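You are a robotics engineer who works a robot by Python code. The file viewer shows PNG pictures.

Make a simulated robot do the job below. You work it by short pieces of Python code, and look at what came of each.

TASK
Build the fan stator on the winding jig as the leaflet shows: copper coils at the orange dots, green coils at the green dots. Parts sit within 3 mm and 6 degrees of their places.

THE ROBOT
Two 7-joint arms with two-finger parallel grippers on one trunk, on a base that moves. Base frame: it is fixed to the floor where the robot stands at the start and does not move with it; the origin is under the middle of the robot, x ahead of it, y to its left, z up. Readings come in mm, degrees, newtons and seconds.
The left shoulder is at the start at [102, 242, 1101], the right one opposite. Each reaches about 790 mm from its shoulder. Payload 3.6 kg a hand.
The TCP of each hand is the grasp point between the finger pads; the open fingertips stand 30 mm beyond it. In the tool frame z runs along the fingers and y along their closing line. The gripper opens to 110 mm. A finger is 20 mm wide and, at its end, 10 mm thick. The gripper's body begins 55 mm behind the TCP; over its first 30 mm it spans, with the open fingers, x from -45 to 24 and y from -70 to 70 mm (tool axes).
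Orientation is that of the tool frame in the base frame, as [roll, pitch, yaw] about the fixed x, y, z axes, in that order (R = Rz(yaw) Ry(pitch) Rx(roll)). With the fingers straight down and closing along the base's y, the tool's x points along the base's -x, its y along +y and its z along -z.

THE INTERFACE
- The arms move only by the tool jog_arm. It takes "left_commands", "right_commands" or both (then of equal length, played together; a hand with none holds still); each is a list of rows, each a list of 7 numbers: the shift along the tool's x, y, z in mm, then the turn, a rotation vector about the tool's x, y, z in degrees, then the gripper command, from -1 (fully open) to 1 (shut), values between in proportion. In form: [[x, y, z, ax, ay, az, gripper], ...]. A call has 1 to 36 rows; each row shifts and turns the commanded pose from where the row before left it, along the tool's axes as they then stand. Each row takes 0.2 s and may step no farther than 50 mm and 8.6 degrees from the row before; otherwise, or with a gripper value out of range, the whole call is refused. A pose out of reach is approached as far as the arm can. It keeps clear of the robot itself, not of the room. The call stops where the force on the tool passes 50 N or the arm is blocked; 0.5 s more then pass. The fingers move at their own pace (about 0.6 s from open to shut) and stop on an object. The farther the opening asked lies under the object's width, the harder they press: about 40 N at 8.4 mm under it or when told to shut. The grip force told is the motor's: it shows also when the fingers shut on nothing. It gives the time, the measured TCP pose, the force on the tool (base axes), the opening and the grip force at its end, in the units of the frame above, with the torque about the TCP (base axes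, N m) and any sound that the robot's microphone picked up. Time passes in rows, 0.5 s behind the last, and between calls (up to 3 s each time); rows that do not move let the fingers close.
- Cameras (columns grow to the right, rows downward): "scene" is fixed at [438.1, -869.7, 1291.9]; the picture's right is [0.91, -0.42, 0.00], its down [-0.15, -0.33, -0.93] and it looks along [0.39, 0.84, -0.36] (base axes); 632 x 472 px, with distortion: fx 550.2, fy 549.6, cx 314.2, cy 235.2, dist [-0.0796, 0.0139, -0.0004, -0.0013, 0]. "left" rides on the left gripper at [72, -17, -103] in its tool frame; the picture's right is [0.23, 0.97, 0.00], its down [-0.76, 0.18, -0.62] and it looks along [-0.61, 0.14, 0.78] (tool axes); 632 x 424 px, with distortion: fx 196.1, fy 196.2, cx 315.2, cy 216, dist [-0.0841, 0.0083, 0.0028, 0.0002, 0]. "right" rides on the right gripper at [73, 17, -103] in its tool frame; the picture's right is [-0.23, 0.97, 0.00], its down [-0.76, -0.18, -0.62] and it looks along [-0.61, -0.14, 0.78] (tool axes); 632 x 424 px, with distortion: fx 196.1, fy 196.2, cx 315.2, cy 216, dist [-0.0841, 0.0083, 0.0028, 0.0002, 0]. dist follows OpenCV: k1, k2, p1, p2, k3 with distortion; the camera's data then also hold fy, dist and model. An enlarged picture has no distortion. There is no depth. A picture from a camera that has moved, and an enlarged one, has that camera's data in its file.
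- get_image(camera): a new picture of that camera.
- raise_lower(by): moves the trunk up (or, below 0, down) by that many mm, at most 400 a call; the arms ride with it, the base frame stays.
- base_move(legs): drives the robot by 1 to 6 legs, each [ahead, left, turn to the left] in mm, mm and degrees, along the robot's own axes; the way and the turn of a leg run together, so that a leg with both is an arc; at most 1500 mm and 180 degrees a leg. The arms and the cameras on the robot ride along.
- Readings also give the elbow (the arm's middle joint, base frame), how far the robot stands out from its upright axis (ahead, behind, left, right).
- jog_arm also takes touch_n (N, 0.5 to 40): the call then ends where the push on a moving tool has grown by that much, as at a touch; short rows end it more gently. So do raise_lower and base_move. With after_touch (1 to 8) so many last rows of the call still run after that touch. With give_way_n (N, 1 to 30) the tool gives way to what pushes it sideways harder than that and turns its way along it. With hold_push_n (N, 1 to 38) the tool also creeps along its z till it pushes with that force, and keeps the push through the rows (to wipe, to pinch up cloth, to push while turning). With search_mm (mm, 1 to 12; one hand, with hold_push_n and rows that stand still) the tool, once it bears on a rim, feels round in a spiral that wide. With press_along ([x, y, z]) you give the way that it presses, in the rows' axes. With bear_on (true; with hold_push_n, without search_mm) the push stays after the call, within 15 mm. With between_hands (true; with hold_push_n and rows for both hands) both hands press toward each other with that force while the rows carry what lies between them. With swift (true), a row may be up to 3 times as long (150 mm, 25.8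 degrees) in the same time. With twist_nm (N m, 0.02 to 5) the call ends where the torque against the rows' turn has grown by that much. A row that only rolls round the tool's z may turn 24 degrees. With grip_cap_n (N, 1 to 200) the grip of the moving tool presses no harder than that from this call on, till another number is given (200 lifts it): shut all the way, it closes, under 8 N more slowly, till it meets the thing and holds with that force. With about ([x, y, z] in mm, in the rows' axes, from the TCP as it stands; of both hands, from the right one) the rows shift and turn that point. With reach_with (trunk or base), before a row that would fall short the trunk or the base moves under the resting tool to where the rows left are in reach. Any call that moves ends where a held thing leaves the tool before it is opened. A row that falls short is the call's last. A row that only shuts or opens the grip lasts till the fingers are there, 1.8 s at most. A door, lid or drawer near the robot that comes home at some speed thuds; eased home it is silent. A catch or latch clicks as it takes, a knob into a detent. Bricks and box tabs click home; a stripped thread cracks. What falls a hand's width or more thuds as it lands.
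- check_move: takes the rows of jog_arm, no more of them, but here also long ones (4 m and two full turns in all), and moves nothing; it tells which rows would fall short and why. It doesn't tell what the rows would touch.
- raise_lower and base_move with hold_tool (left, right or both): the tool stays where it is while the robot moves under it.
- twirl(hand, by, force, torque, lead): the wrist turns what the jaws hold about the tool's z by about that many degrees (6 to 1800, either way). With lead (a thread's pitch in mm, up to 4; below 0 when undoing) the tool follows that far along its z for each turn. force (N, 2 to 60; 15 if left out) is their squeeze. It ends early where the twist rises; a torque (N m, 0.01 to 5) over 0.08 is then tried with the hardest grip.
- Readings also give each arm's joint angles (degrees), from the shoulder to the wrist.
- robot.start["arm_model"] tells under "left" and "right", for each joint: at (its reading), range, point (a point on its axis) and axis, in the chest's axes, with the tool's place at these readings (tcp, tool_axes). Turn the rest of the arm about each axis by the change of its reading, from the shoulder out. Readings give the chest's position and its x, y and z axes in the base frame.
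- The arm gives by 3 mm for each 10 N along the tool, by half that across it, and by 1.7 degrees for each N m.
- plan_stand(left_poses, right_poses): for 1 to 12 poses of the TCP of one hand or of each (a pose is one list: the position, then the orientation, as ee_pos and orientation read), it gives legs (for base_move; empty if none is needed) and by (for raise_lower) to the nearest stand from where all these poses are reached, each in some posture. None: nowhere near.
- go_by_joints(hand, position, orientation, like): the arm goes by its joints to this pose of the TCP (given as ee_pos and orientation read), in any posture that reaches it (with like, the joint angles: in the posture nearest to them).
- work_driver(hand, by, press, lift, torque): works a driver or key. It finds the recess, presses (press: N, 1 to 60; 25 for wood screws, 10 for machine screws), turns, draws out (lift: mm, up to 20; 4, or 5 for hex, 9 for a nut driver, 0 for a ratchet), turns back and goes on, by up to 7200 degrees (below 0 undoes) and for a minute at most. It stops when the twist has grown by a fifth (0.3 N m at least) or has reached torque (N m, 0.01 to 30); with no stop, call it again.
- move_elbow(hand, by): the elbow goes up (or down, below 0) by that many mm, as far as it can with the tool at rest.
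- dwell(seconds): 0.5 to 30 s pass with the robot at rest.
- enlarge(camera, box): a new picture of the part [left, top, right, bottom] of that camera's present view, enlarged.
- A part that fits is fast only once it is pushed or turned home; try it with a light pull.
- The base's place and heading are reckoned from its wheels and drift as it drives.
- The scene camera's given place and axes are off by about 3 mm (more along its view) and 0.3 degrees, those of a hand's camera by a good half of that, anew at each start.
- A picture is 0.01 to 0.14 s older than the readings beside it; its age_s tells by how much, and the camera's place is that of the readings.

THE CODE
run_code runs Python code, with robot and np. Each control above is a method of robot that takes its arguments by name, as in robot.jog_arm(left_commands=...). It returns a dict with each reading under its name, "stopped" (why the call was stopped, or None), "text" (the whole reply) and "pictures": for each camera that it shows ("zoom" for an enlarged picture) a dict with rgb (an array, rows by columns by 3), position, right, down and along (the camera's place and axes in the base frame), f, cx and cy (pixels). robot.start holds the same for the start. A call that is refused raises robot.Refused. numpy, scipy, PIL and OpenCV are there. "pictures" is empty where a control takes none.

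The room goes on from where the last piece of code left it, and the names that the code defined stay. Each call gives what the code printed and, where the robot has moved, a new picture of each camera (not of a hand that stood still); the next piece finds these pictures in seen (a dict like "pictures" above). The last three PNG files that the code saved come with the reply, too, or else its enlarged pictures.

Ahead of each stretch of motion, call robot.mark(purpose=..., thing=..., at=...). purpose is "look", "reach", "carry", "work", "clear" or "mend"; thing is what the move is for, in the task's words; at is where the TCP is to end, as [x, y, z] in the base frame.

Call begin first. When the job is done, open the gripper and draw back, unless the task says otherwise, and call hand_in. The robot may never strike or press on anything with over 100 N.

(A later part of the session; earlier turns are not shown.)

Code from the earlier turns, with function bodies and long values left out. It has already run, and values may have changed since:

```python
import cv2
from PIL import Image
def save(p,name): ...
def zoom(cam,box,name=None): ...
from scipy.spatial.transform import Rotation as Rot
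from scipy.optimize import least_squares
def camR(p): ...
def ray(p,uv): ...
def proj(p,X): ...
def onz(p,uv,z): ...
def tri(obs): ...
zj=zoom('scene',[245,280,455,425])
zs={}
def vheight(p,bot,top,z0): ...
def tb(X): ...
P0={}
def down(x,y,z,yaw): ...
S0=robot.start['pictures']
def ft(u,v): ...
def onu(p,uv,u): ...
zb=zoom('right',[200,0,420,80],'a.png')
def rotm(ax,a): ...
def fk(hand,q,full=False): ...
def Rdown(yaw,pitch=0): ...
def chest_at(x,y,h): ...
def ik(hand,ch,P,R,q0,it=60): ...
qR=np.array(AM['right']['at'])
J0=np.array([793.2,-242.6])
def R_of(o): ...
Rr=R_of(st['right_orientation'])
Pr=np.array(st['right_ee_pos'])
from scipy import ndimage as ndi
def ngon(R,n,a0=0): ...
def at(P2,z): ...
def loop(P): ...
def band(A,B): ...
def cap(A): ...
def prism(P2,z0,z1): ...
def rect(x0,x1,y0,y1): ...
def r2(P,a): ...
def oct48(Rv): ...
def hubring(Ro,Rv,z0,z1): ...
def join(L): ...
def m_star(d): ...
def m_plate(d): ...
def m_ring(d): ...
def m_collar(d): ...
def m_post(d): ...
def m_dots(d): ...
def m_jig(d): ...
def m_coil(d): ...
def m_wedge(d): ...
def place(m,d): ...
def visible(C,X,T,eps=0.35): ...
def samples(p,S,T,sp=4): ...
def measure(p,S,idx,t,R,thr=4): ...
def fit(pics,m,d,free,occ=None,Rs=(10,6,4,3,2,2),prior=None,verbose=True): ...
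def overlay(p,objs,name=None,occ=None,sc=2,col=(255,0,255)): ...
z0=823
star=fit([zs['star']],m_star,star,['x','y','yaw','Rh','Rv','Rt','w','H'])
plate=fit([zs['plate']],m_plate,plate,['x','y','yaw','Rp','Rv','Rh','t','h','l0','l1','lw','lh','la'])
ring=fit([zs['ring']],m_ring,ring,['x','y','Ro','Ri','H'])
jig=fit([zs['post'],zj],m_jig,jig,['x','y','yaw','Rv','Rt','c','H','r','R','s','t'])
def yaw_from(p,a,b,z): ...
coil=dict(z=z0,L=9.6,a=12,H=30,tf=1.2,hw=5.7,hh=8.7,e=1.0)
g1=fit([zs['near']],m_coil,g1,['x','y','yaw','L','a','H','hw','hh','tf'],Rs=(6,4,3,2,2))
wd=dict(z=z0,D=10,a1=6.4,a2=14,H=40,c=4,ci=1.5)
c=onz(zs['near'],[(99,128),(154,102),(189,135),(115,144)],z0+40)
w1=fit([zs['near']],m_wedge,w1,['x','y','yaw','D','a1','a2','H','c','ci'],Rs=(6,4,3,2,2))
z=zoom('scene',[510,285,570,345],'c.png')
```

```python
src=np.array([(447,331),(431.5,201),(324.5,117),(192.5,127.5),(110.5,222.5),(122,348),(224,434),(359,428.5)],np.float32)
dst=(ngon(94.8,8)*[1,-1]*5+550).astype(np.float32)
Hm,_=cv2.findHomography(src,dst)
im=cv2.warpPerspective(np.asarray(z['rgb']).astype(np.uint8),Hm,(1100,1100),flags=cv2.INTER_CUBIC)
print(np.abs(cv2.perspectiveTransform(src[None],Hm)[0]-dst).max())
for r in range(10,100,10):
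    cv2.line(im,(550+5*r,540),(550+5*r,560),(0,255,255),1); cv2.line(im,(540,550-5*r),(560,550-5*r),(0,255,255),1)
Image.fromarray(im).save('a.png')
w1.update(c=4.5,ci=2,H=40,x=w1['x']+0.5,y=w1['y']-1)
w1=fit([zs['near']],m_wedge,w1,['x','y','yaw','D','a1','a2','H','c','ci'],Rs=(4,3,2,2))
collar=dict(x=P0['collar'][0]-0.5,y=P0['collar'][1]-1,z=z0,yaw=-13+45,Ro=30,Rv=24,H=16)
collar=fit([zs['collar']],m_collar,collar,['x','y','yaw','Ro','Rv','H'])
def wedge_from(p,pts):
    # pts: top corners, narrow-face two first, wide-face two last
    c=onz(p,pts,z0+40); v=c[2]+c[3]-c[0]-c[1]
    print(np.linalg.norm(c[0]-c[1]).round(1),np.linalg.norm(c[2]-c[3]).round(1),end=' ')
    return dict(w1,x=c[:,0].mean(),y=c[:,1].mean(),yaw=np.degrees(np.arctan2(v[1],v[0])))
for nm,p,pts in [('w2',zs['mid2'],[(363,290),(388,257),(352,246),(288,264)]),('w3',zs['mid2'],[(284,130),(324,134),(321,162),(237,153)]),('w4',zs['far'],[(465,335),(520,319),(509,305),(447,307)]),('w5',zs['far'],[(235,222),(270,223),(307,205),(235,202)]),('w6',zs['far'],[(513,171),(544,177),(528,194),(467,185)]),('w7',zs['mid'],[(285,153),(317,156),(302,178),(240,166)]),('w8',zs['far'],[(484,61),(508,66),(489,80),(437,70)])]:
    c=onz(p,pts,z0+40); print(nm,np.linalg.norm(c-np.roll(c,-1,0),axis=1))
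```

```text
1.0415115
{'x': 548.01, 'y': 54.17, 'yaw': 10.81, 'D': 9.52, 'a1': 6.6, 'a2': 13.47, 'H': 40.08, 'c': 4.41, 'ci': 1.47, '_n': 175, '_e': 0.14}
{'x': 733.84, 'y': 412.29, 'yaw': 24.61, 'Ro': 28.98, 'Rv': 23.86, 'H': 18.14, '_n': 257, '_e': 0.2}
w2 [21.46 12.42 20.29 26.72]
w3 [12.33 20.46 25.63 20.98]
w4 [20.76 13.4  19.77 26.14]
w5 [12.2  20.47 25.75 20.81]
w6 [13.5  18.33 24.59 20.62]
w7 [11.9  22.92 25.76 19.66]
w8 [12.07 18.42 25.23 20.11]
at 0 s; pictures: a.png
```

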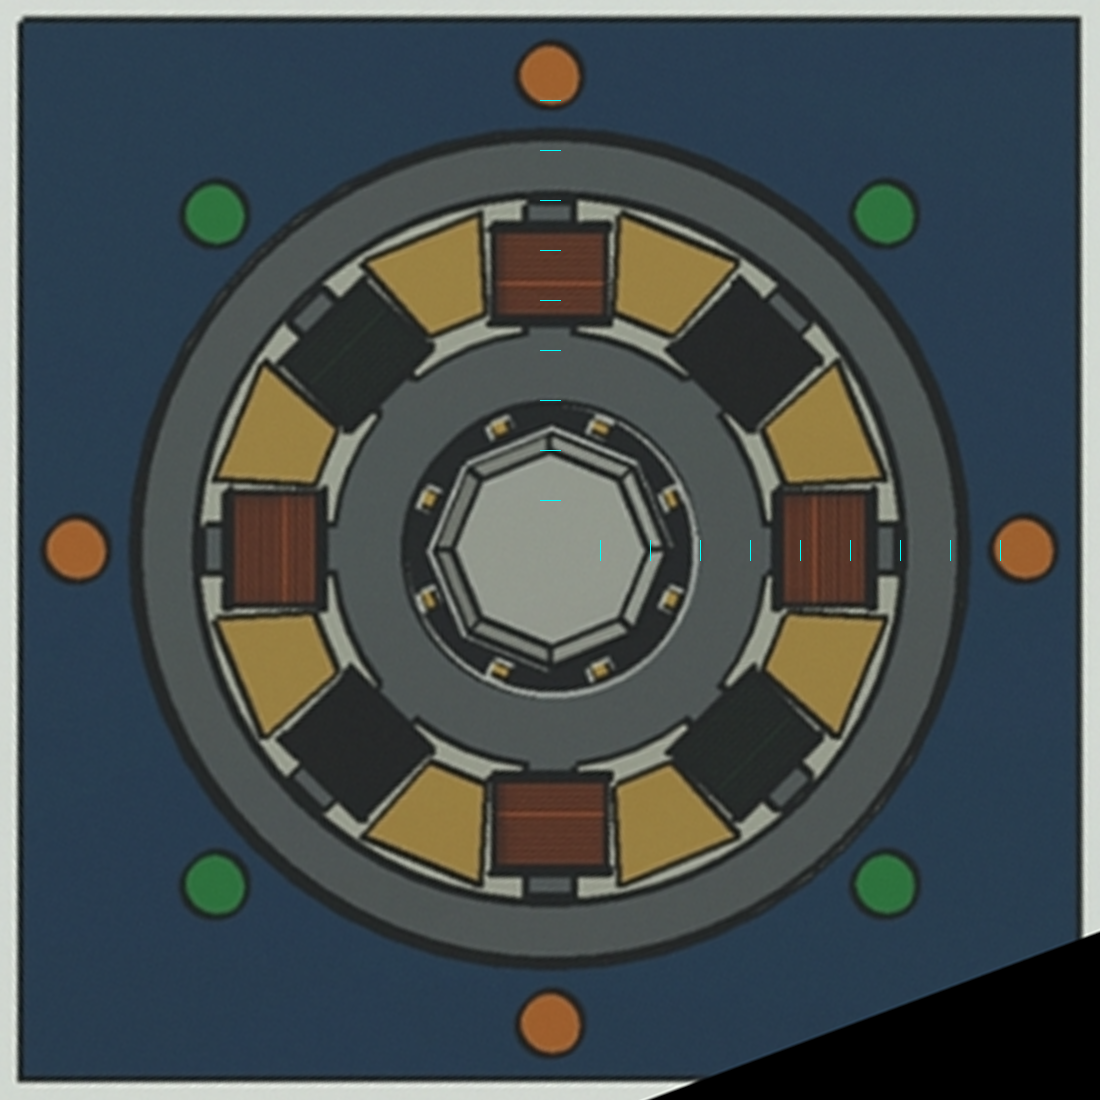

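```python
coil=dict(z=z0,L=9.6,a=12.15,H=30.2,tf=1.0,hw=5.55,hh=8.55,e=1.0)
def m_coil(d):
    L,a,H,tf,hw,hh,e=d['L'],d['a'],d['H'],d['tf'],d['hw'],d['hh'],d['e']
    def yz(x,w,h): return np.array([[x,-w,H/2-h],[x,w,H/2-h],[x,w,H/2+h],[x,-w,H/2+h]])
    S=[];T=[]
    for s in (1,-1):
        O,O2,I,W=yz(s*L,a,H/2),yz(s*(L-tf),a,H/2),yz(s*L,hw,hh),yz(s*(L-tf),a-e,H/2-e)
        S+=[loop(O),loop(O2),loop(I)]; T+=[band(O,I),band(O,O2),band(O2,W)]
    T+=[band(yz(L,hw,hh),yz(-L,hw,hh)),band(yz(L-tf,a-e,H/2-e),yz(tf-L,a-e,H/2-e))]
    return np.concatenate(S),np.concatenate(T)
O={'star':(m_star,star),'plate':(m_plate,plate),'ring':(m_ring,ring),'jig':(m_jig,jig),'collar':(m_collar,collar),'w1':(m_wedge,w1),'g1':(m_coil,dict(coil,x=g1['x'],y=g1['y'],yaw=g1['yaw']))}
PIC={'star':'star','plate':'plate','ring':'ring','jig':'post','collar':'collar','w1':'near','g1':'near'}
for nm,p,pts in [('w2','mid2',[(363,290),(388,257),(352,246),(288,264)]),('w3','mid2',[(284,130),(324,134),(321,162),(237,153)]),('w4','far',[(465,335),(520,319),(509,305),(447,307)]),('w5','far',[(235,222),(270,223),(307,205),(235,202)]),('w6','far',[(513,171),(544,177),(528,194),(467,185)]),('w7','mid',[(285,153),(317,156),(302,178),(240,166)]),('w8','far',[(484,61),(508,66),(489,80),(437,70)])]:
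    if nm in('w2','w4'): pts=[pts[1],pts[2],pts[3],pts[0]]
    O[nm]=(m_wedge,wedge_from(zs[p],pts)); PIC[nm]=p
for nm,p,a,b,c in [('g2','far',(118,256),(163,239),(74,239)),('g3','far',(222,129),(243,106),(174,124)),('g4','mid',(452,183),(453,167),(396,183)),('c1','far',(437,297),(485,281),(395,279)),('c2','mid',(250,160),(295,147),(210,150)),('c3','mid',(352,123),(367,104),(289,117)),('c4','mid',(575,211),(566,188),(519,214))]:
    A,B,C=onz(zs[p],[a,b,c],z0+30); ce=(B+C)/2
    v=(B-A) if nm in('g2','c1','c2','c3') else (A-C)
    O[nm]=(m_coil,dict(coil,x=ce[0],y=ce[1],yaw=np.degrees(np.arctan2(v[1],v[0])))); PIC[nm]=p
def others(k,OO=None):
    OO=OO or O; c=np.array([OO[k][1]['x'],OO[k][1]['y']])
    L=[place(m,d)[1] for n,(m,d) in OO.items() if n!=k and np.hypot(d['x']-c[0],d['y']-c[1])<170]
    return np.concatenate(L) if L else None
for k in ['w2','w3','w4','w5','w6','w7','w8','g1','g2','g3','g4','c1','c2','c3','c4']:
    print(k,end=' '); m,d=O[k]; O[k]=(m,fit([zs[PIC[k]]],m,d,['x','y','yaw'],occ=others(k),Rs=(6,4,3,2,2)))
overlay(zs['far'],list(O.values()),'a.png');overlay(zs['mid'],list(O.values()),'b.png');overlay(zs['mid2'],list(O.values()),'c.png');
```

```text
12.4 26.7 12.3 25.6 13.4 26.1 12.2 25.7 13.5 24.6 11.9 25.8 12.1 25.2 w2 {'x': 765.26, 'y': -19.07, 'yaw': -150.57, '_n': 184, '_e': 0.21}
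w3 {'x': 780.98, 'y': 62.71, 'yaw': -132.54, '_n': 122, '_e': 0.19}
w4 {'x': 738.2, 'y': 200.15, 'yaw': 178.21, '_n': 151, '_e': 0.14}
w5 {'x': 696.87, 'y': 327.03, 'yaw': 59.23, '_n': 142, '_e': 0.34}
w6 {'x': 785.46, 'y': 321.23, 'yaw': -145.75, '_n': 138, '_e': 0.38}
w7 {'x': 825.45, 'y': 284.92, 'yaw': -143.64, '_n': 147, '_e': 0.2}
w8 {'x': 812.17, 'y': 452.59, 'yaw': -149.38, '_n': 134, '_e': 0.29}
g1 {'x': 610.57, 'y': -30.52, 'yaw': 48.6, '_n': 274, '_e': 0.38}
g2 {'x': 652.05, 'y': 350.22, 'yaw': 24.71, '_n': 191, '_e': 0.48}
g3 {'x': 711.72, 'y': 473.12, 'yaw': -33.88, '_n': 142, '_e': 0.31}
g4 {'x': 876.82, 'y': 284.18, 'yaw': -24.89, '_n': 143, '_e': 0.41}
c1 {'x': 741.1, 'y': 264.83, 'yaw': 17.64, '_n': 159, '_e': 0.3}
c2 {'x': 829.51, 'y': 333.02, 'yaw': 28.07, '_n': 97, '_e': 0.24}
c3 {'x': 868.17, 'y': 360.66, 'yaw': 53.99, '_n': 193, '_e': 0.36}
c4 {'x': 901.74, 'y': 236.26, 'yaw': -14.34, '_n': 134, '_e': 0.34}
at 0 s; pictures: a.png, b.png, c.png
```

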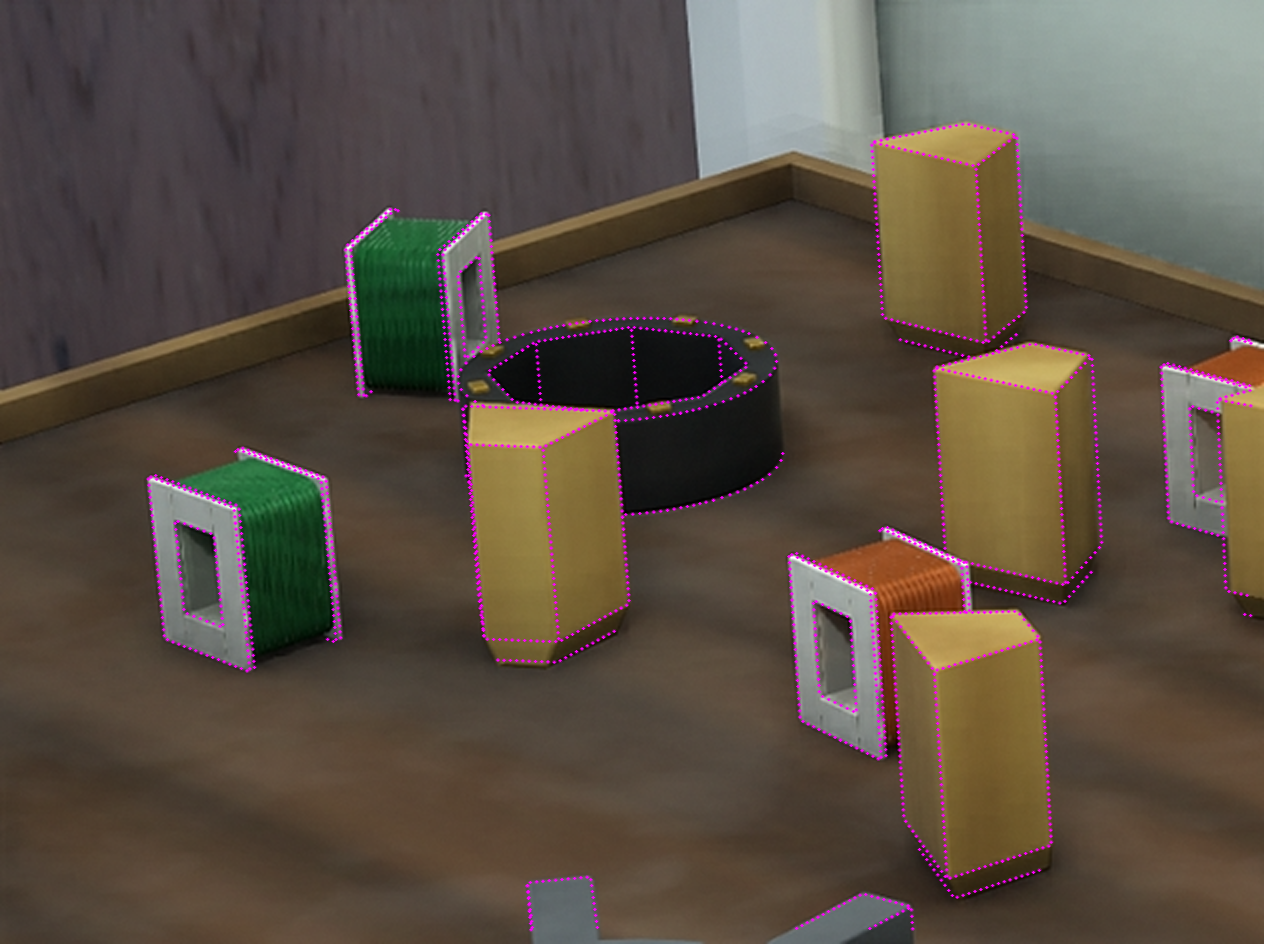

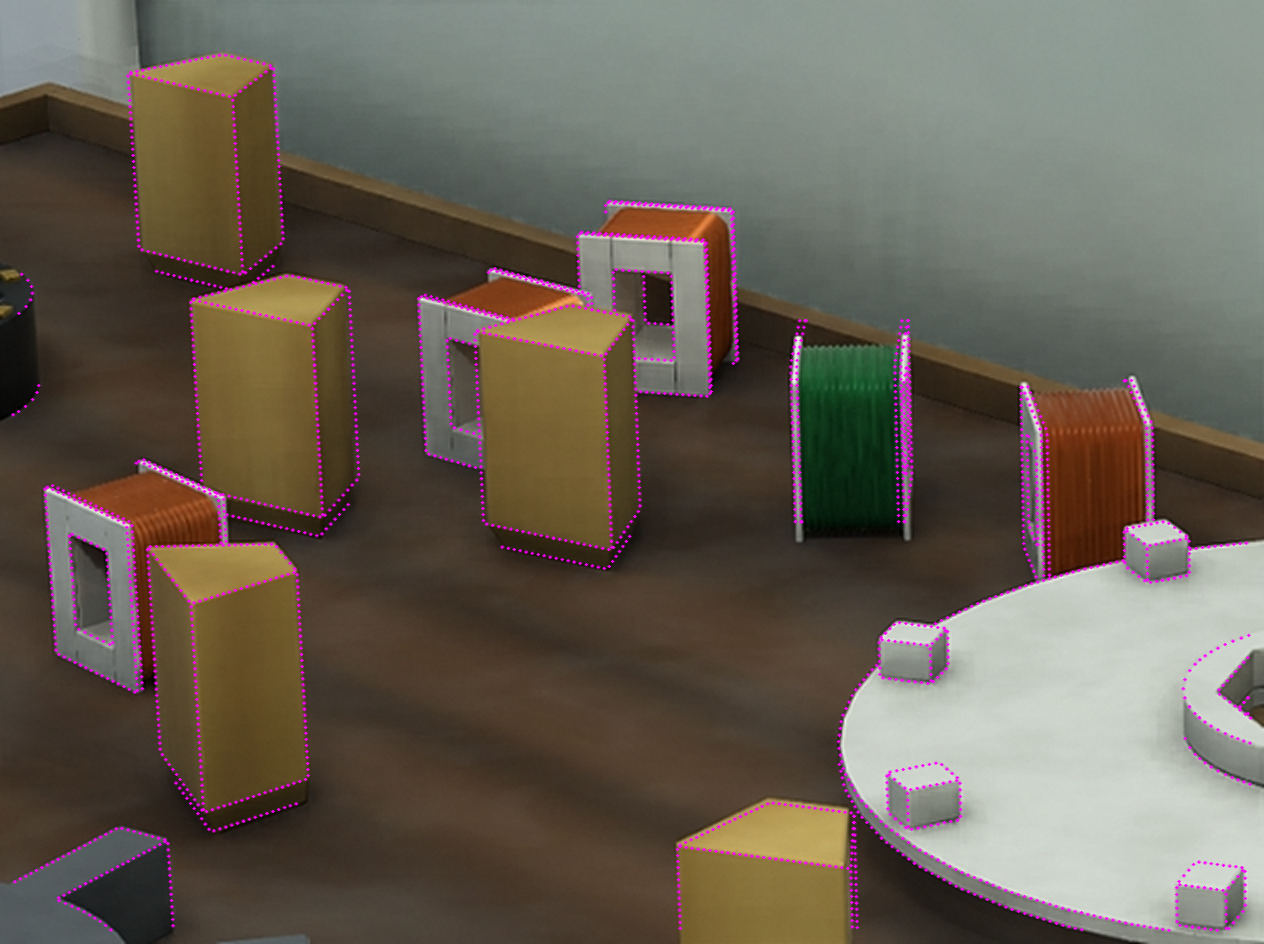

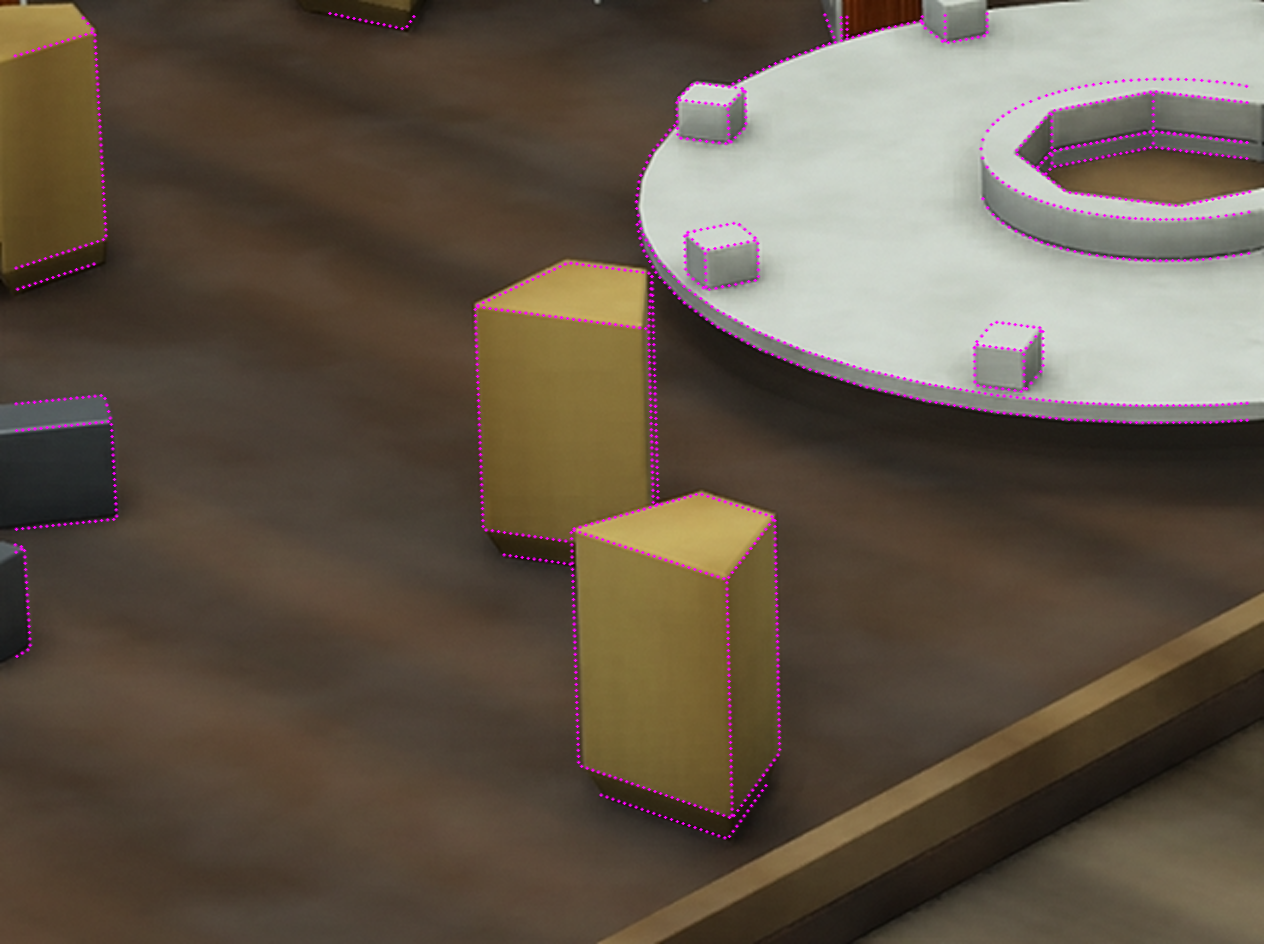

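```python
O['g4']=(m_coil,dict(O['g4'][1],x=875.5,y=280,yaw=-20.5))
O['g4']=(m_coil,fit([zs['mid']],m_coil,O['g4'][1],['x','y','yaw'],occ=others('g4'),Rs=(3,2,2)))
import copy
AM0=copy.deepcopy(robot.start['arm_model']); AM=copy.deepcopy(AM0); AM['right']['range'][6]=[-900,900]
def xy(k): return np.array([O[k][1]['x'],O[k][1]['y']])
def zz(k): return 868
for (u,v,h) in [(190,-30,58),(190,0,55),(190,-50,62)]:
    b=ft(u,v); ch=chest_at(*b,h); sh=ch[1]@np.array([19.3,-241.8,0])+ch[0]
    print('stand',u,v,h,b,'shoulder',tb(sh[:2]))
    for k in ['plate','star','ring','collar','c1','c2','c3','c4','g1','g2','g3','g4','w1','w2','w3','w4','w5','w8']:
        yaw=O[k][1]['yaw']+(90 if k[0]=='w' else 0); yaw=(yaw-135)%180+135
        q,e,ea,el=ik('right',ch,[*xy(k),868],Rdown(yaw),qR)
        print('  ',k,int(np.linalg.norm(xy(k)-sh[:2])),round(yaw),q.round(0),round(e,1),round(ea,1),el.round(0))
    for a in range(25,360,45):
        t=J0+81*np.array([np.cos(np.radians(a)),np.sin(np.radians(a))]); yaw=(a-90)%180+90
        q,e,ea,el=ik('right',ch,[*t,885],Rdown(yaw),qR)
        print('   jig',a,int(np.linalg.norm(t-sh[:2])),yaw,q.round(0),round(e,1),round(ea,1),el.round(0))
```

```text
{'x': 882.03, 'y': 297.67, 'yaw': -20.37, '_n': 125, '_e': 0.19}
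stand 190 -30 58 [185.06  52.46] shoulder [[ 408.4  -176.05]]
   plate 470 205 [  96.   86.  -90.   88. -121.  100. -176.] 0.0 0.0 [ 733. -110. 1093.]
   star 234 169 [  82.   97.  -81.  144. -128.   97.  -92.] 4.9 0.9 [ 705. -162. 1108.]
   ring 295 180 [ 109.   42. -106.  132. -123.   94.  -60.] 0.0 0.0 [ 736.  126. 1118.]
   collar 494 205 [ 107.   41. -104.   80. -114.   95. -137.] 0.0 0.0 [ 736.  127. 1109.]
   c1 390 198 [ 104.   69.  -98.  110. -123.   99. -129.] 0.0 0.0 [ 756.  -22. 1096.]
   c2 501 208 [ 106.   55. -102.   78. -116.   97. -157.] 0.0 0.0 [ 755.   57. 1103.]
   c3 548 234 [ 105.   46. -103.   59. -112.   97. -193.] 0.0 0.0 [ 744.  102. 1100.]
   c4 509 166 [ 104.   67.  -99.   75. -118.   99. -130.] 0.0 0.0 [ 757.  -12. 1096.]
   g1 171 229 [  68.  143.  -91.  144. -120.   65. -169.] 100.7 14.4 [ 524. -260. 1234.]
   g2 397 205 [ 108.   50. -103.  108. -119.   95. -118.] 0.0 0.0 [ 750.   83. 1110.]
   g3 533 146 [ 106.   29. -104.   66. -111.   95.  -81.] 0.0 0.0 [ 704.  188. 1107.]
   g4 522 160 [ 105.   58. -101.   70. -116.   98. -119.] 0.0 0.0 [ 757.   40. 1099.]
   w1 111 281 [  75.  128.  -87.  144. -133.   85. -197.] 188.8 30.1 [ 592. -253. 1180.]
   w2 322 299 [  78.  122.  -85.  126. -112.   82. -260.] 0.0 0.0 [ 615. -244. 1161.]
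   w3 340 137 [  81.  107.  -81.  122. -118.   91.  -90.] 0.0 0.0 [ 676. -198. 1127.]
   w4 348 268 [  98.   82.  -92.  120. -126.  101. -203.] 0.0 0.0 [ 742.  -87. 1091.]
   w5 403 149 [ 106.   57. -102.  107. -120.   97.  -71.] 0.0 0.0 [ 756.   47. 1104.]
   w8 574 301 [ 104.   29. -104.   46. -110.   97. -257.] 0.0 0.0 [ 704.  187. 1098.]
   jig 25 475 205 [  83.  126.  -92.   87. -101.   86. -214.] 0.0 0.0 [ 593. -259. 1155.]
   jig 70 416 250 [  81.  132.  -91.  104. -103.   83. -246.] 0.0 0.0 [ 567. -268. 1169.]
   jig 115 362 115 [  82.  142.  -93.  117. -105.   80. -107.] 0.0 0.0 [ 515. -283. 1180.]
   jig 160 354 160 [  73.  147.  -99.  119.  -95.   68. -158.] 23.2 3.7 [ 495. -274. 1218.]
   jig 205 398 205 [  71.  147. -104.  108.  -86.   64. -217.] 26.4 3.9 [ 497. -270. 1227.]
   jig 250 460 250 [  83.  145. -101.   91.  -95.   80. -273.] 0.0 0.0 [ 497. -287. 1178.]
   jig 295 503 115 [  88.  134.  -98.   78. -100.   88. -142.] 0.0 0.0 [ 550. -279. 1149.]
   jig 340 509 160 [  86.  127.  -95.   76. -100.   88. -182.] 0.0 0.0 [ 589. -263. 1147.]
stand 190 0 55 [172.48  79.7 ] shoulder [[ 400.46 -157.28]]
   plate 482 205 [  98.   83.  -91.   84. -121.  100. -180.] 0.0 0.0 [ 717.  -98. 1093.]
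   star 242 169 [  82.   98.  -81.  143. -127.   96.  -97.] 0.0 0.0 [ 678. -165. 1110.]
   ring 286 180 [ 109.   43. -106.  134. -123.   94.  -63.] 0.0 0.0 [ 729.  116. 1117.]
   collar 492 205 [ 107.   41. -104.   81. -114.   95. -139.] 0.0 0.0 [ 726.  127. 1109.]
   c1 393 198 [ 104.   69.  -98.  109. -123.   99. -133.] 0.0 0.0 [ 739.  -22. 1097.]
   c2 504 208 [ 106.   54. -102.   77. -116.   97. -160.] 0.0 0.0 [ 741.   61. 1103.]
   c3 552 234 [ 105.   45. -103.   58. -112.   97. -196.] 0.0 0.0 [ 731.  109. 1100.]
   c4 517 166 [ 104.   65.  -99.   72. -117.   98. -134.] 0.0 0.0 [ 742.   -2. 1097.]
   g1 189 229 [  70.  140.  -91.  144. -118.   68. -175.] 70.9 10.3 [ 505. -254. 1220.]
   g2 393 205 [ 108.   50. -103.  109. -119.   95. -120.] 0.0 0.0 [ 738.   79. 1110.]
   g3 529 146 [ 106.   29. -104.   68. -111.   95.  -82.] 0.0 0.0 [ 697.  188. 1107.]
   g4 528 160 [ 105.   56. -101.   68. -115.   97. -123.] 0.0 0.0 [ 742.   48. 1100.]
   w1 122 281 [  74.  128.  -86.  144. -131.   83. -203.] 170.5 26.9 [ 562. -246. 1183.]
   w2 338 299 [  79.  120.  -85.  122. -112.   83. -265.] 0.0 0.0 [ 597. -234. 1156.]
   w3 353 137 [  82.  105.  -81.  119. -118.   92.  -95.] 0.0 0.0 [ 656. -190. 1123.]
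   w4 354 268 [  98.   81.  -93.  119. -126.  101. -207.] 0.0 0.0 [ 722.  -87. 1092.]
   w5 403 149 [ 106.   57. -102.  107. -120.   97.  -74.] 0.0 0.0 [ 742.   45. 1104.]
   w8 573 301 [ 104.   28. -104.   46. -109.   97. -258.] 0.0 0.0 [ 696.  191. 1098.]
   jig 25 495 205 [  82.  121.  -90.   80. -101.   88. -218.] 0.0 0.0 [ 588. -240. 1148.]
   jig 70 435 250 [  81.  127.  -89.   98. -103.   84. -250.] 0.0 0.0 [ 559. -253. 1163.]
   jig 115 382 115 [  83.  138.  -92.  112. -105.   82. -111.] 0.0 0.0 [ 506. -270. 1173.]
   jig 160 374 160 [  80.  147.  -97.  114. -101.   77. -163.] 0.0 0.0 [ 459. -273. 1192.]
   jig 205 418 205 [  80.  147. -100.  103.  -96.   76. -221.] 3.0 0.4 [ 458. -273. 1193.]
   jig 250 480 250 [  84.  139. -100.   85.  -97.   83. -277.] 0.0 0.0 [ 494. -274. 1166.]
   jig 295 524 115 [  88.  128.  -97.   70. -100.   89. -147.] 0.0 0.0 [ 551. -261. 1141.]
   jig 340 529 160 [  85.  121.  -94.   68. -100.   90. -187.] 0.0 0.0 [ 589. -242. 1139.]
stand 190 -50 62 [193.45  34.31] shoulder [[ 418.06 -180.46]]
   plate 460 205 [  92.   91.  -86.   91. -120.   99. -173.] 0.0 0.0 [ 742. -116. 1097.]
   star 224 169 [  80.  101.  -80.  144. -127.   95.  -88.] 16.2 2.8 [ 718. -158. 1117.]
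   ring 293 180 [ 109.   44. -105.  132. -123.   94.  -58.] 0.0 0.0 [ 743.  134. 1116.]
   collar 488 205 [ 107.   45. -103.   82. -115.   95. -135.] 0.0 0.0 [ 746.  127. 1108.]
   c1 381 198 [ 102.   73.  -96.  112. -124.  100. -128.] 0.0 0.0 [ 767.  -21. 1094.]
   c2 493 208 [ 105.   59. -101.   81. -117.   97. -155.] 0.0 0.0 [ 766.   54. 1101.]
   c3 540 234 [ 105.   51. -102.   63. -114.   97. -191.] 0.0 0.0 [ 757.   97. 1100.]
   c4 499 166 [ 103.   73.  -97.   79. -119.   99. -128.] 0.0 0.0 [ 767.  -17. 1095.]
   g1 160 229 [  62.  147.  -93.  144. -119.   58. -165.] 118.0 15.8 [ 539. -244. 1260.]
   g2 391 205 [ 107.   53. -103.  110. -120.   96. -116.] 0.0 0.0 [ 759.   86. 1108.]
   g3 528 146 [ 106.   33. -104.   68. -112.   95.  -79.] 0.0 0.0 [ 714.  188. 1106.]
   g4 513 160 [ 104.   63. -100.   74. -117.   98. -117.] 0.0 0.0 [ 768.   35. 1098.]
   w1 102 281 [  75.  137.  -89.  144. -132.   81. -198.] 217.5 33.9 [ 575. -260. 1201.]
   w2 311 299 [  78.  127.  -87.  128. -111.   79. -258.] 0.0 0.0 [ 622. -244. 1171.]
   w3 329 137 [  80.  111.  -82.  124. -117.   88.  -87.] 0.0 0.0 [ 685. -198. 1138.]
   w4 340 268 [  95.   86.  -90.  122. -126.  101. -201.] 0.0 0.0 [ 753.  -87. 1092.]
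   w5 397 149 [ 106.   60. -101.  108. -121.   98.  -69.] 0.0 0.0 [ 766.   49. 1102.]
   w8 567 301 [ 105.   34. -104.   50. -110.   97. -253.] 0.0 0.0 [ 718.  182. 1099.]
   jig 25 466 205 [  84.  132.  -94.   90. -101.   85. -212.] 0.0 0.0 [ 595. -262. 1160.]
   jig 70 406 250 [  81.  137.  -93.  106. -102.   81. -245.] 0.0 0.0 [ 570. -270. 1176.]
   jig 115 353 115 [  80.  147.  -96.  119. -103.   77. -105.] 0.9 0.1 [ 520. -281. 1192.]
   jig 160 346 160 [  61.  147. -104.  121.  -81.   52. -158.] 39.2 6.5 [ 538. -245. 1259.]
   jig 205 391 205 [  59.  147. -111.  110.  -68.   49. -221.] 33.5 5.2 [ 539. -241. 1265.]
   jig 250 453 250 [  77.  147. -106.   94.  -86.   71. -273.] 15.0 2.0 [ 521. -277. 1203.]
   jig 295 495 115 [  88.  140. -100.   80.  -99.   86. -141.] 0.0 0.0 [ 551. -282. 1153.]
   jig 340 500 160 [  86.  132.  -97.   79. -100.   87. -180.] 0.0 0.0 [ 590. -267. 1151.]
at 0 s; pictures: none, as the robot has not moved
```

```python
O['g4']=(m_coil,dict(O['g4'][1],x=875.0,y=279,yaw=-20.4))
AM['left']['range'][6]=[-900,900]
qL=np.array(AM['left']['at'])
def wrapq(q): q=q.copy(); q[6]=(q[6]+180)%360-180; return q
for (u,v,h) in [(195,-270,-12),(195,-250,-8)]:
    b=ft(u,v); ch=chest_at(*b,h); sh=ch[1]@np.array([19.3,241.8,0])+ch[0]
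    print('stand',u,v,h,b,'shoulder',tb(sh[:2]))
    for k in ['plate','star','ring','collar','c1','c2','c3','c4','g1','g2','g3','g4','w1','w2','w3','w4','w5','w8']:
        yaw=O[k][1]['yaw']+(90 if k[0]=='w' else 0); yaw=(yaw-135)%180+135
        q,e,ea,el=ik('left',ch,[*xy(k),868],Rdown(yaw),[110,50,-100,90,90,-100,60])
        print('  ',k,int(np.linalg.norm(xy(k)-sh[:2])),round(yaw),wrapq(q).round(0),round(e,1),round(ea,1),el.round(0))
    for a in range(25,360,45):
        t=J0+81*np.array([np.cos(np.radians(a)),np.sin(np.radians(a))]); yaw=(a-90)%180+90
        q,e,ea,el=ik('left',ch,[*t,885],Rdown(yaw),[110,50,-100,90,90,-100,60])
        print('   jig',a,int(np.linalg.norm(t-sh[:2])),yaw,wrapq(q).round(0),round(e,1),round(ea,1),el.round(0))
```

```text
stand 195 -270 -12 [ 290.27 -163.31] shoulder [[ 422.14 -137.95]]
   plate 466 205 [  93.   63.  -84.   89.  119. -106.   96.] 0.0 0.0 [ 658.  277. 1074.]
   star 221 169 [ 83.  97. -82. 144. 110. -97.  82.] 18.9 3.4 [ 499.  359. 1107.]
   ring 257 180 [ 74. 147. -97. 140. 107. -66.  22.] 0.0 0.0 [ 271.  287. 1218.]
   collar 464 205 [ 88. 105. -88.  90. 122. -93.  49.] 0.0 0.0 [ 454.  364. 1115.]
   c1 367 198 [ 85. 102. -82. 115. 117. -94.  72.] 0.0 0.0 [ 475.  363. 1115.]
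   c2 479 208 [  87.   88.  -81.   85.  121. -100.   68.] 0.0 0.0 [ 543.  348. 1094.]
   c3 527 234 [  87.   80.  -79.   69.  121. -103.   86.] 0.0 0.0 [ 581.  331. 1083.]
   c4 496 166 [  90.   72.  -80.   80.  119. -105.   39.] 0.0 0.0 [ 622.  307. 1076.]
   g1 188 229 [  99.   58.  -99.  144.  111. -105. -169.] 56.1 10.5 [ 679.  255. 1081.]
   g2 365 205 [ 86. 121. -89. 116. 117. -87.  57.] 0.0 0.0 [ 374.  355. 1140.]
   g3 500 146 [ 92. 106. -91.  78. 124. -94. -22.] 0.0 0.0 [ 449.  365. 1111.]
   g4 489 160 [  89.   78.  -80.   82.  120. -103.   27.] 0.0 0.0 [ 590.  326. 1082.]
   w1 106 281 [  90.  106.  -99.  144.  101. -102. -146.] 173.8 31.1 [ 449.  365. 1108.]
   w2 331 299 [ 101.   58.  -95.  124.  116. -102. -131.] 0.0 0.0 [ 679.  256. 1088.]
   w3 340 137 [  94.   71.  -87.  122.  117. -104.   53.] 0.0 0.0 [ 624.  305. 1080.]
   w4 332 268 [ 88.  97. -84. 124. 116. -97. 158.] 0.0 0.0 [ 501.  359. 1104.]
   w5 375 149 [ 84. 112. -86. 114. 118. -89.   9.] 0.0 0.0 [ 419.  363. 1132.]
   w8 546 301 [  88.   88.  -82.   60.  124. -100.  136.] 0.0 0.0 [ 545.  347. 1093.]
   jig 25 498 205 [  99.   18.  -88.   79.  121. -109.  133.] 0.0 0.0 [ 754.   58. 1078.]
   jig 70 438 250 [ 102.   29.  -93.   98.  122. -105. -176.] 0.0 0.0 [ 748.  113. 1093.]
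   jig 115 387 115 [ 103.   30.  -94.  111.  121. -104.   61.] 0.0 0.0 [ 747.  119. 1096.]
   jig 160 383 160 [ 104.   21.  -96.  112.  121. -102.  115.] 0.0 0.0 [ 754.   71. 1102.]
   jig 205 430 205 [ 103.   10.  -94.  100.  122. -103.  160.] 0.0 0.0 [ 752.   10. 1097.]
   jig 250 492 250 [ 100.    2.  -91.   81.  122. -107. -164.] 0.0 0.0 [ 743.  -30. 1084.]
   jig 295 533 115 [  97.    0.  -85.   66.  119. -112.   50.] 0.0 0.0 [ 739.  -40. 1069.]
   jig 340 535 160 [  97.    6.  -84.   65.  119. -113.   88.] 0.0 0.0 [ 747.   -8. 1068.]
stand 195 -250 -8 [ 281.88 -145.15] shoulder [[ 412.38 -102.43]]
   plate 486 205 [  94.   52.  -84.   83.  119. -107.   97.] 0.0 0.0 [ 658.  278. 1069.]
   star 238 169 [  89.   84.  -86.  144.  113. -103.   90.] 0.0 0.0 [ 522.  375. 1086.]
   ring 239 180 [ 79. 138. -93. 144. 106. -76.  35.] 0.0 0.0 [ 255.  333. 1186.]
   collar 458 205 [ 87.  98. -83.  91. 121. -96.  55.] 0.0 0.0 [ 449.  391. 1107.]
   c1 372 198 [ 87.  92. -82. 114. 117. -99.  79.] 0.0 0.0 [ 481.  386. 1098.]
   c2 483 208 [  89.   79.  -80.   84.  120. -103.   73.] 0.0 0.0 [ 543.  366. 1083.]
   c3 531 234 [  89.   72.  -77.   67.  120. -105.   90.] 0.0 0.0 [ 579.  347. 1074.]
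   c4 509 166 [  92.   62.  -80.   75.  119. -107.   41.] 0.0 0.0 [ 623.  314. 1069.]
   g1 222 229 [ 102.   46. -101.  144.  112. -102. -170.] 17.7 3.2 [ 681.  249. 1091.]
   g2 357 205 [ 84. 112. -85. 118. 117. -90.  65.] 0.0 0.0 [ 375.  389. 1132.]
   g3 491 146 [ 88. 100. -86.  81. 123. -95. -16.] 0.0 0.0 [ 438.  392. 1108.]
   g4 499 160 [  90.   69.  -80.   79.  119. -106.   31.] 0.0 0.0 [ 592.  339. 1074.]
   w1 133 281 [  94.   79.  -98.  144.  107. -107. -129.] 125.1 23.3 [ 544.  366. 1081.]
   w2 361 299 [ 102.   47.  -96.  117.  117. -101. -131.] 0.0 0.0 [ 677.  255. 1090.]
   w3 364 137 [  96.   60.  -90.  116.  117. -105.   55.] 0.0 0.0 [ 630.  309. 1078.]
   w4 342 268 [  91.   86.  -86.  121.  116. -101.  164.] 0.0 0.0 [ 512.  378. 1091.]
   w5 373 149 [ 84. 103. -82. 114. 117. -93.  16.] 0.0 0.0 [ 421.  393. 1118.]
   w8 542 301 [  88.   81.  -79.   62.  122. -102.  142.] 0.0 0.0 [ 536.  369. 1084.]
   jig 25 533 205 [  97.    7.  -85.   66.  119. -112.  129.] 0.0 0.0 [ 727.   45. 1070.]
   jig 70 472 250 [ 101.   18.  -91.   88.  122. -106. -179.] 0.0 0.0 [ 729.  108. 1087.]
   jig 115 422 115 [ 102.   20.  -93.  102.  121. -105.   58.] 0.0 0.0 [ 728.  118. 1092.]
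   jig 160 420 160 [ 103.   12.  -94.  103.  121. -104.  111.] 0.0 0.0 [ 731.   74. 1096.]
   jig 205 467 205 [ 101.    1.  -92.   89.  122. -106.  155.] 0.0 0.0 [ 723.   12. 1088.]
   jig 250 529 250 [  98.   -8.  -88.   68.  120. -111. -170.] 0.0 0.0 [ 708.  -35. 1074.]
   jig 295 570 115 [  96.  -13.  -81.   49.  115. -114.   42.] 0.0 0.0 [ 697.  -58. 1065.]
   jig 340 571 160 [  96.   -7.  -79.   48.  114. -115.   80.] 0.0 0.0 [ 709.  -30. 1064.]
at 0 s; pictures: none, as the robot has not moved
```

```python
for z in (60,100,250):
    X=onz(zb,[(178,157),(237,184),(447,115),(503,42),(350,155),(128,40)],z); print(z,X[:,:2].round(0).tolist(),tb(X[:,:2]+[314,-191])[:,0])
ch=chest_at(314,-191,0)
for t,yaw in [((560,-540,680),150),((580,-520,700),150),((540,-600,720),120)]:
    q,e,ea,el=ik('right',ch,t,Rdown(yaw),qR); print(t,wrapq(q).round(0),e,el, proj(S0['scene'],[el,np.array(t)+[0,0,190]]))
print(robot.check_move(right_commands=[[*(Rr.T@(np.array([560-314,-540+191,680])-Pr)),0,0,30,-1]])['text'])
print(robot.check_move(right_commands=[[*(Rr.T@(np.array([560-314,-540+191,680])-Pr)),0,0,60,-1]])['text'])
print(robot.check_move(right_commands=[[*(Rr.T@(np.array([560-314,-540+191,680])-Pr)),0,0,90,-1]])['text'])
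```

```text
60 [[118.0, -252.0], [168.0, -170.0], [172.0, 172.0], [120.0, 257.0], [179.0, 18.0], [-6.0, -274.0]] [206.31 286.03 432.97 421.88 374.35  84.68]
100 [[126.0, -244.0], [175.0, -166.0], [178.0, 164.0], [129.0, 246.0], [185.0, 15.0], [7.0, -266.0]] [216.98 293.88 435.63 424.93 379.08  99.64]
250 [[158.0, -218.0], [200.0, -150.0], [203.0, 135.0], [160.0, 205.0], [209.0, 6.0], [55.0, -236.0]] [256.99 323.33 445.62 436.38 396.83 155.76]
(560, -540, 680) [  46.   84.  -91.  134. -159.   66. -102.] 8.526512829121202e-14 [ 449.67 -740.07 1047.78] [[200.04 704.01]
 [281.43 533.93]]
(580, -520, 700) [  54.   82.  -93.  136. -157.   73. -104.] 2.0495186137532011e-13 [ 463.97 -737.21 1042.2 ] [[233.73 689.04]
 [292.96 494.42]]
(540, -600, 720) [  51.  100.  -94.  136. -147.   56.  -83.] 1.632702903446565e-13 [ 400.25 -745.18 1117.84] [[ 21.52 661.87]
 [285.28 566.56]]
right hand would fall short: row 1 (row 1: joint 4 at its end (1 is at the shoulder); short by 262.0 mm and 15.0 degrees; another posture of the arm reaches the last pose; with reach_with the robot looks for a place from which the rows are in reach)
right hand would fall short: row 1 (row 1: joint 4 at its end (1 is at the shoulder); short by 262.0 mm and 29.0 degrees; another posture of the arm reaches the last pose; with reach_with the robot looks for a place from which the rows are in reach)
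right hand would fall short: row 1 (row 1: joint 4 at its end (1 is at the shoulder); short by 262.0 mm and 45.0 degrees; another posture of the arm reaches the last pose; with reach_with the robot looks for a place from which the rows are in reach)
at 0 s; pictures: scene
```

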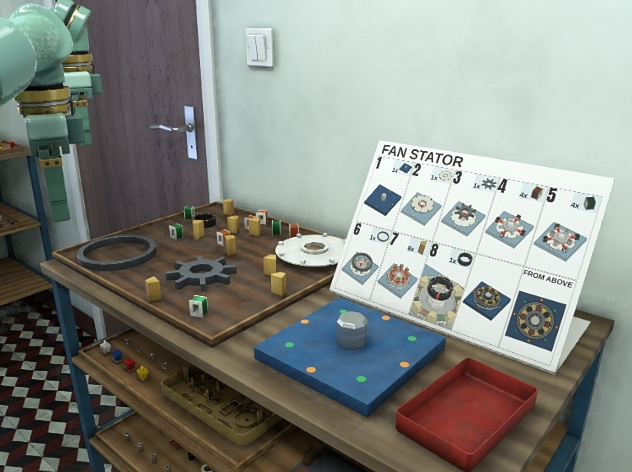

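```python
ST=dict(robot.start)
def upd(r):
    for k,v in r.items():
        if k not in('pictures','text'): ST[k]=v
    return r
def pose(h='left'): return np.array(ST[h+'_ee_pos'],float),R_of(ST[h+'_orientation'])
def yaw_of(R): return np.degrees(np.arctan2(R[1,0],R[0,0]))
CMD={h:pose(h) for h in('left','right')}; GR={'left':-1.,'right':-1.}
def gap2g(mm): return float(np.clip(1-2*mm/110,-1,1))
def path(h,wps,vmax=46,wmax=8,acc=14,blend=40,vend=None,start=None):
    """wps: list of dict(p=,yaw= (turn goes to this unwrapped yaw) ,tilt=rotvec deg in base, g=,v= speed cap mm/row on the leg, r= blend)"""
    P,R=start or CMD[h]; y0=yaw_of(R); t0=np.degrees(Rot.from_matrix(R@Rdown(y0).T).as_rotvec())
    if 'yaw0' in wps[0]: y0+=360*round((wps[0]['yaw0']-y0)/360)
    N=[np.r_[P,y0,t0,GR[h]]]; V=[]
    for w in wps:
        n=N[-1].copy()
        if 'p' in w: n[:3]=w['p']
        if 'yaw' in w: n[3]=n[3]+((w['yaw']-n[3]+180)%360-180)+360*w.get('wind',0); n[4:7]=0
        if 'tilt' in w: n[4:7]=w['tilt']
        if 'g' in w: n[7]=w['g']
        N.append(n); V.append(w.get('v',vmax))
    N=np.array(N); D=[N[0]]; VV=[V[0]]
    def seglen(a,b): return max(np.linalg.norm(b[:3]-a[:3]),np.linalg.norm(b[3:7]-a[3:7])*vmax/wmax,1e-6)
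    cur=N[0]
    for i in range(1,len(N)):
        if i<len(N)-1:
            rr=wps[i-1].get('r',blend); la,lb=seglen(N[i-1],N[i]),seglen(N[i],N[i+1])
            a=N[i]+(N[i-1]-N[i])*min(rr/la,0.5); b=N[i]+(N[i+1]-N[i])*min(rr/lb,0.5)
        else: a=b=N[i]
        n=max(2,int(seglen(cur,a)/0.5))
        for t in np.linspace(0,1,n)[1:]: D.append(cur+(a-cur)*t); VV.append(V[i-1])
        if i<len(N)-1:
            for t in np.linspace(0,1,60)[1:]: D.append((1-t)**2*a+2*t*(1-t)*N[i]+t*t*b); VV.append(V[i-1]+(V[i]-V[i-1])*t)
        cur=b
    D=np.array(D); ds=np.array([seglen(D[i],D[i+1]) for i in range(len(D)-1)]); v=np.array(VV,float); v[0]=min(v[0],acc/4); v[-1]=min(v[-1],vend or acc/6)
    for i in range(1,len(v)): v[i]=min(v[i],np.sqrt(v[i-1]**2+2*acc*ds[i-1]))
    for i in range(len(v)-2,-1,-1): v[i]=min(v[i],np.sqrt(v[i+1]**2+2*acc*0.7*ds[i]))
    T=np.r_[0,np.cumsum(2*ds/(v[1:]+v[:-1]))]; n=max(1,int(np.ceil(T[-1]-1e-6))); ts=np.linspace(0,T[-1],n+1)[1:]
    S=np.stack([np.interp(ts,T,D[:,j]) for j in range(8)],1); rows=[]; poses=[]
    for s in S:
        Rn=Rot.from_rotvec(np.radians(s[4:7])).as_matrix()@Rdown(s[3])
        rows.append([*map(float,R.T@(s[:3]-P)),*map(float,np.degrees(Rot.from_matrix(R.T@Rn).as_rotvec())),float(np.clip(s[7],-1,1))]); P,R=s[:3],Rn; poses.append((P,R))
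    return rows,poses
def brief(h='left'):
    P,R=pose(h); e=np.degrees(Rot.from_matrix(R@CMD[h][1].T).as_rotvec())
    print(f"t={ST['time']} pos={P} ori={ST[h+'_orientation']} err={P-CMD[h][0]} eang={e} F={ST[h+'_wrist_force']} T={ST[h+'_wrist_torque']} gap={ST[h+'_finger_gap']} gf={ST[h+'_grasp_force']} q={ST[h+'_joint angles']} stop={ST['stopped']}")
def check(h,rows): 
    t=robot.check_move(**{h+'_commands':rows})['text']; return t
def go(h,wps,hold=0,pre=0,show=True,chk=True,pk={},**kw):
    global LAST
    rows,poses=path(h,wps,**pk); rows=[[0,0,0,0,0,0,GR[h]]]*pre+rows+[[0,0,0,0,0,0,rows[-1][6]]]*hold
    assert len(rows)<=36,len(rows)
    if chk:
        t=check(h,rows)
        if 'fall short' in t: raise RuntimeError(t)
    r=upd(robot.jog_arm(**{h+'_commands':rows},**kw)); LAST=r
    if r['stopped']: CMD[h]=pose(h); print(r['text'])
    else: CMD[h]=poses[-1]
    GR[h]=rows[-1][6]
    if show: brief(h)
    return r
for mid in [(400,-250,830),(380,-280,800)]:
    rows,ps=path('right',[dict(p=mid,yaw=160,r=150),dict(p=(246,-349,680),yaw=150)])
    print(len(rows),check('right',rows))
```

```text
16 every row is in reach
16 every row is in reach
at 0 s; pictures: scene
```

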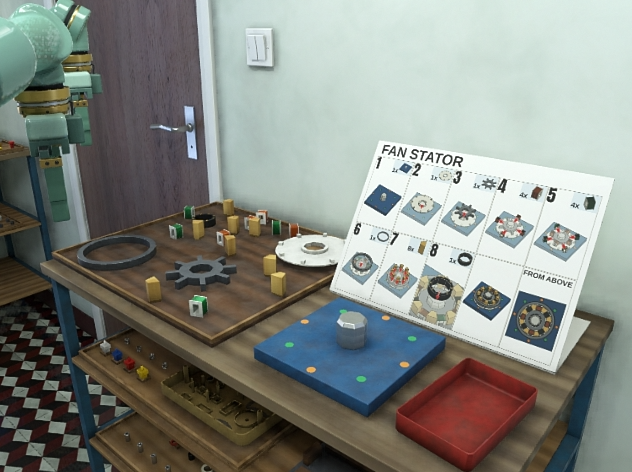

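```python
zf0=zoom('scene',[20,110,110,230]); zf1=zoom('left',[140,130,480,320])
robot.mark(purpose='clear',thing='idle right hand out of the work area',at=[246,-349,680])
r=go('right',[dict(p=(400,-250,830),yaw=160,r=150),dict(p=(246,-349,680),yaw=150)])
print(r['right_elbow'],r['chest position'],r['stands out']); brief('left')
if not r['stopped']:
    robot.mark(purpose='reach',thing='end plate',at=[803,98,1114])
    r=upd(robot.base_move(legs=[[314,-191,0]])); print(r['text'])
```

```text
t=3.6 pos=[ 247.4 -349.8  681.2] ori=[-180.0, -0.2, 150.2] err=[ 1.4 -0.8  1.2] eang=[0.1  0.17 0.2 ] F=[-0.1, -0.4, 0.4] T=[0.0, -0.03, 0.0] gap=109.9 gf=0.1 q=[75.3, 82.8, -121.5, 133.0, -157.8, 63.3, -98.6] stop=None
[151.5, -547.7, 1057.4] [82.3, 0.8, 1106.9] [543.0, 270.0, 541.0, 617.0]
t=3.6 pos=[ 489.5  289.1 1113.6] ori=[180.0, 0.0, -179.9] err=[ 0.3 -0.1  0. ] eang=[-0.   0.   0.1] F=[0.1, 0.7, 0.6] T=[-0.02, 0.02, 0.0] gap=110.2 gf=0.0 q=[135.6, 52.5, -96.7, 97.6, 162.7, -134.8, 97.5] stop=None
time: 8.1
left_ee_pos: [805.1, 93.1, 1114.4]
left_orientation: [180.0, -0.1, -179.7]
left_wrist_force: [0.0, 0.2, 0.3]
left_wrist_torque: [-0.05, 0.02, 0.01]
left_finger_gap: 110.2
left_grasp_force: 0.1
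left_joint angles: [135.6, 52.5, -96.7, 97.7, 162.7, -134.8, 97.5]
left_elbow: [597.1, 273.7, 1215.7]
right_ee_pos: [566.1, -546.4, 682.1]
right_orientation: [180.0, -0.2, 150.6]
right_wrist_force: [-0.3, 0.5, -0.4]
right_wrist_torque: [0.02, 0.01, 0.0]
right_finger_gap: 109.9
right_grasp_force: 0.0
right_joint angles: [75.3, 82.8, -121.6, 133.0, -157.8, 63.2, -98.6]
right_elbow: [468.6, -746.3, 1061.1]
trunk travel left (down, up): [-220.0, 543.0]
robot x, y, heading: [316.7, -194.9, 0.3]
stands out: [543.0, 316.0, 541.0, 617.0]
chest position: [398.7, -197.6, 1107.0]
chest axes: [[0.9735, 0.0049, -0.2285], [-0.005, 1.0, -0.0001], [0.2285, 0.0013, 0.9735]]
at 8 s; pictures: scene, right, left, 067_zoom.png, 068_zoom.png
```

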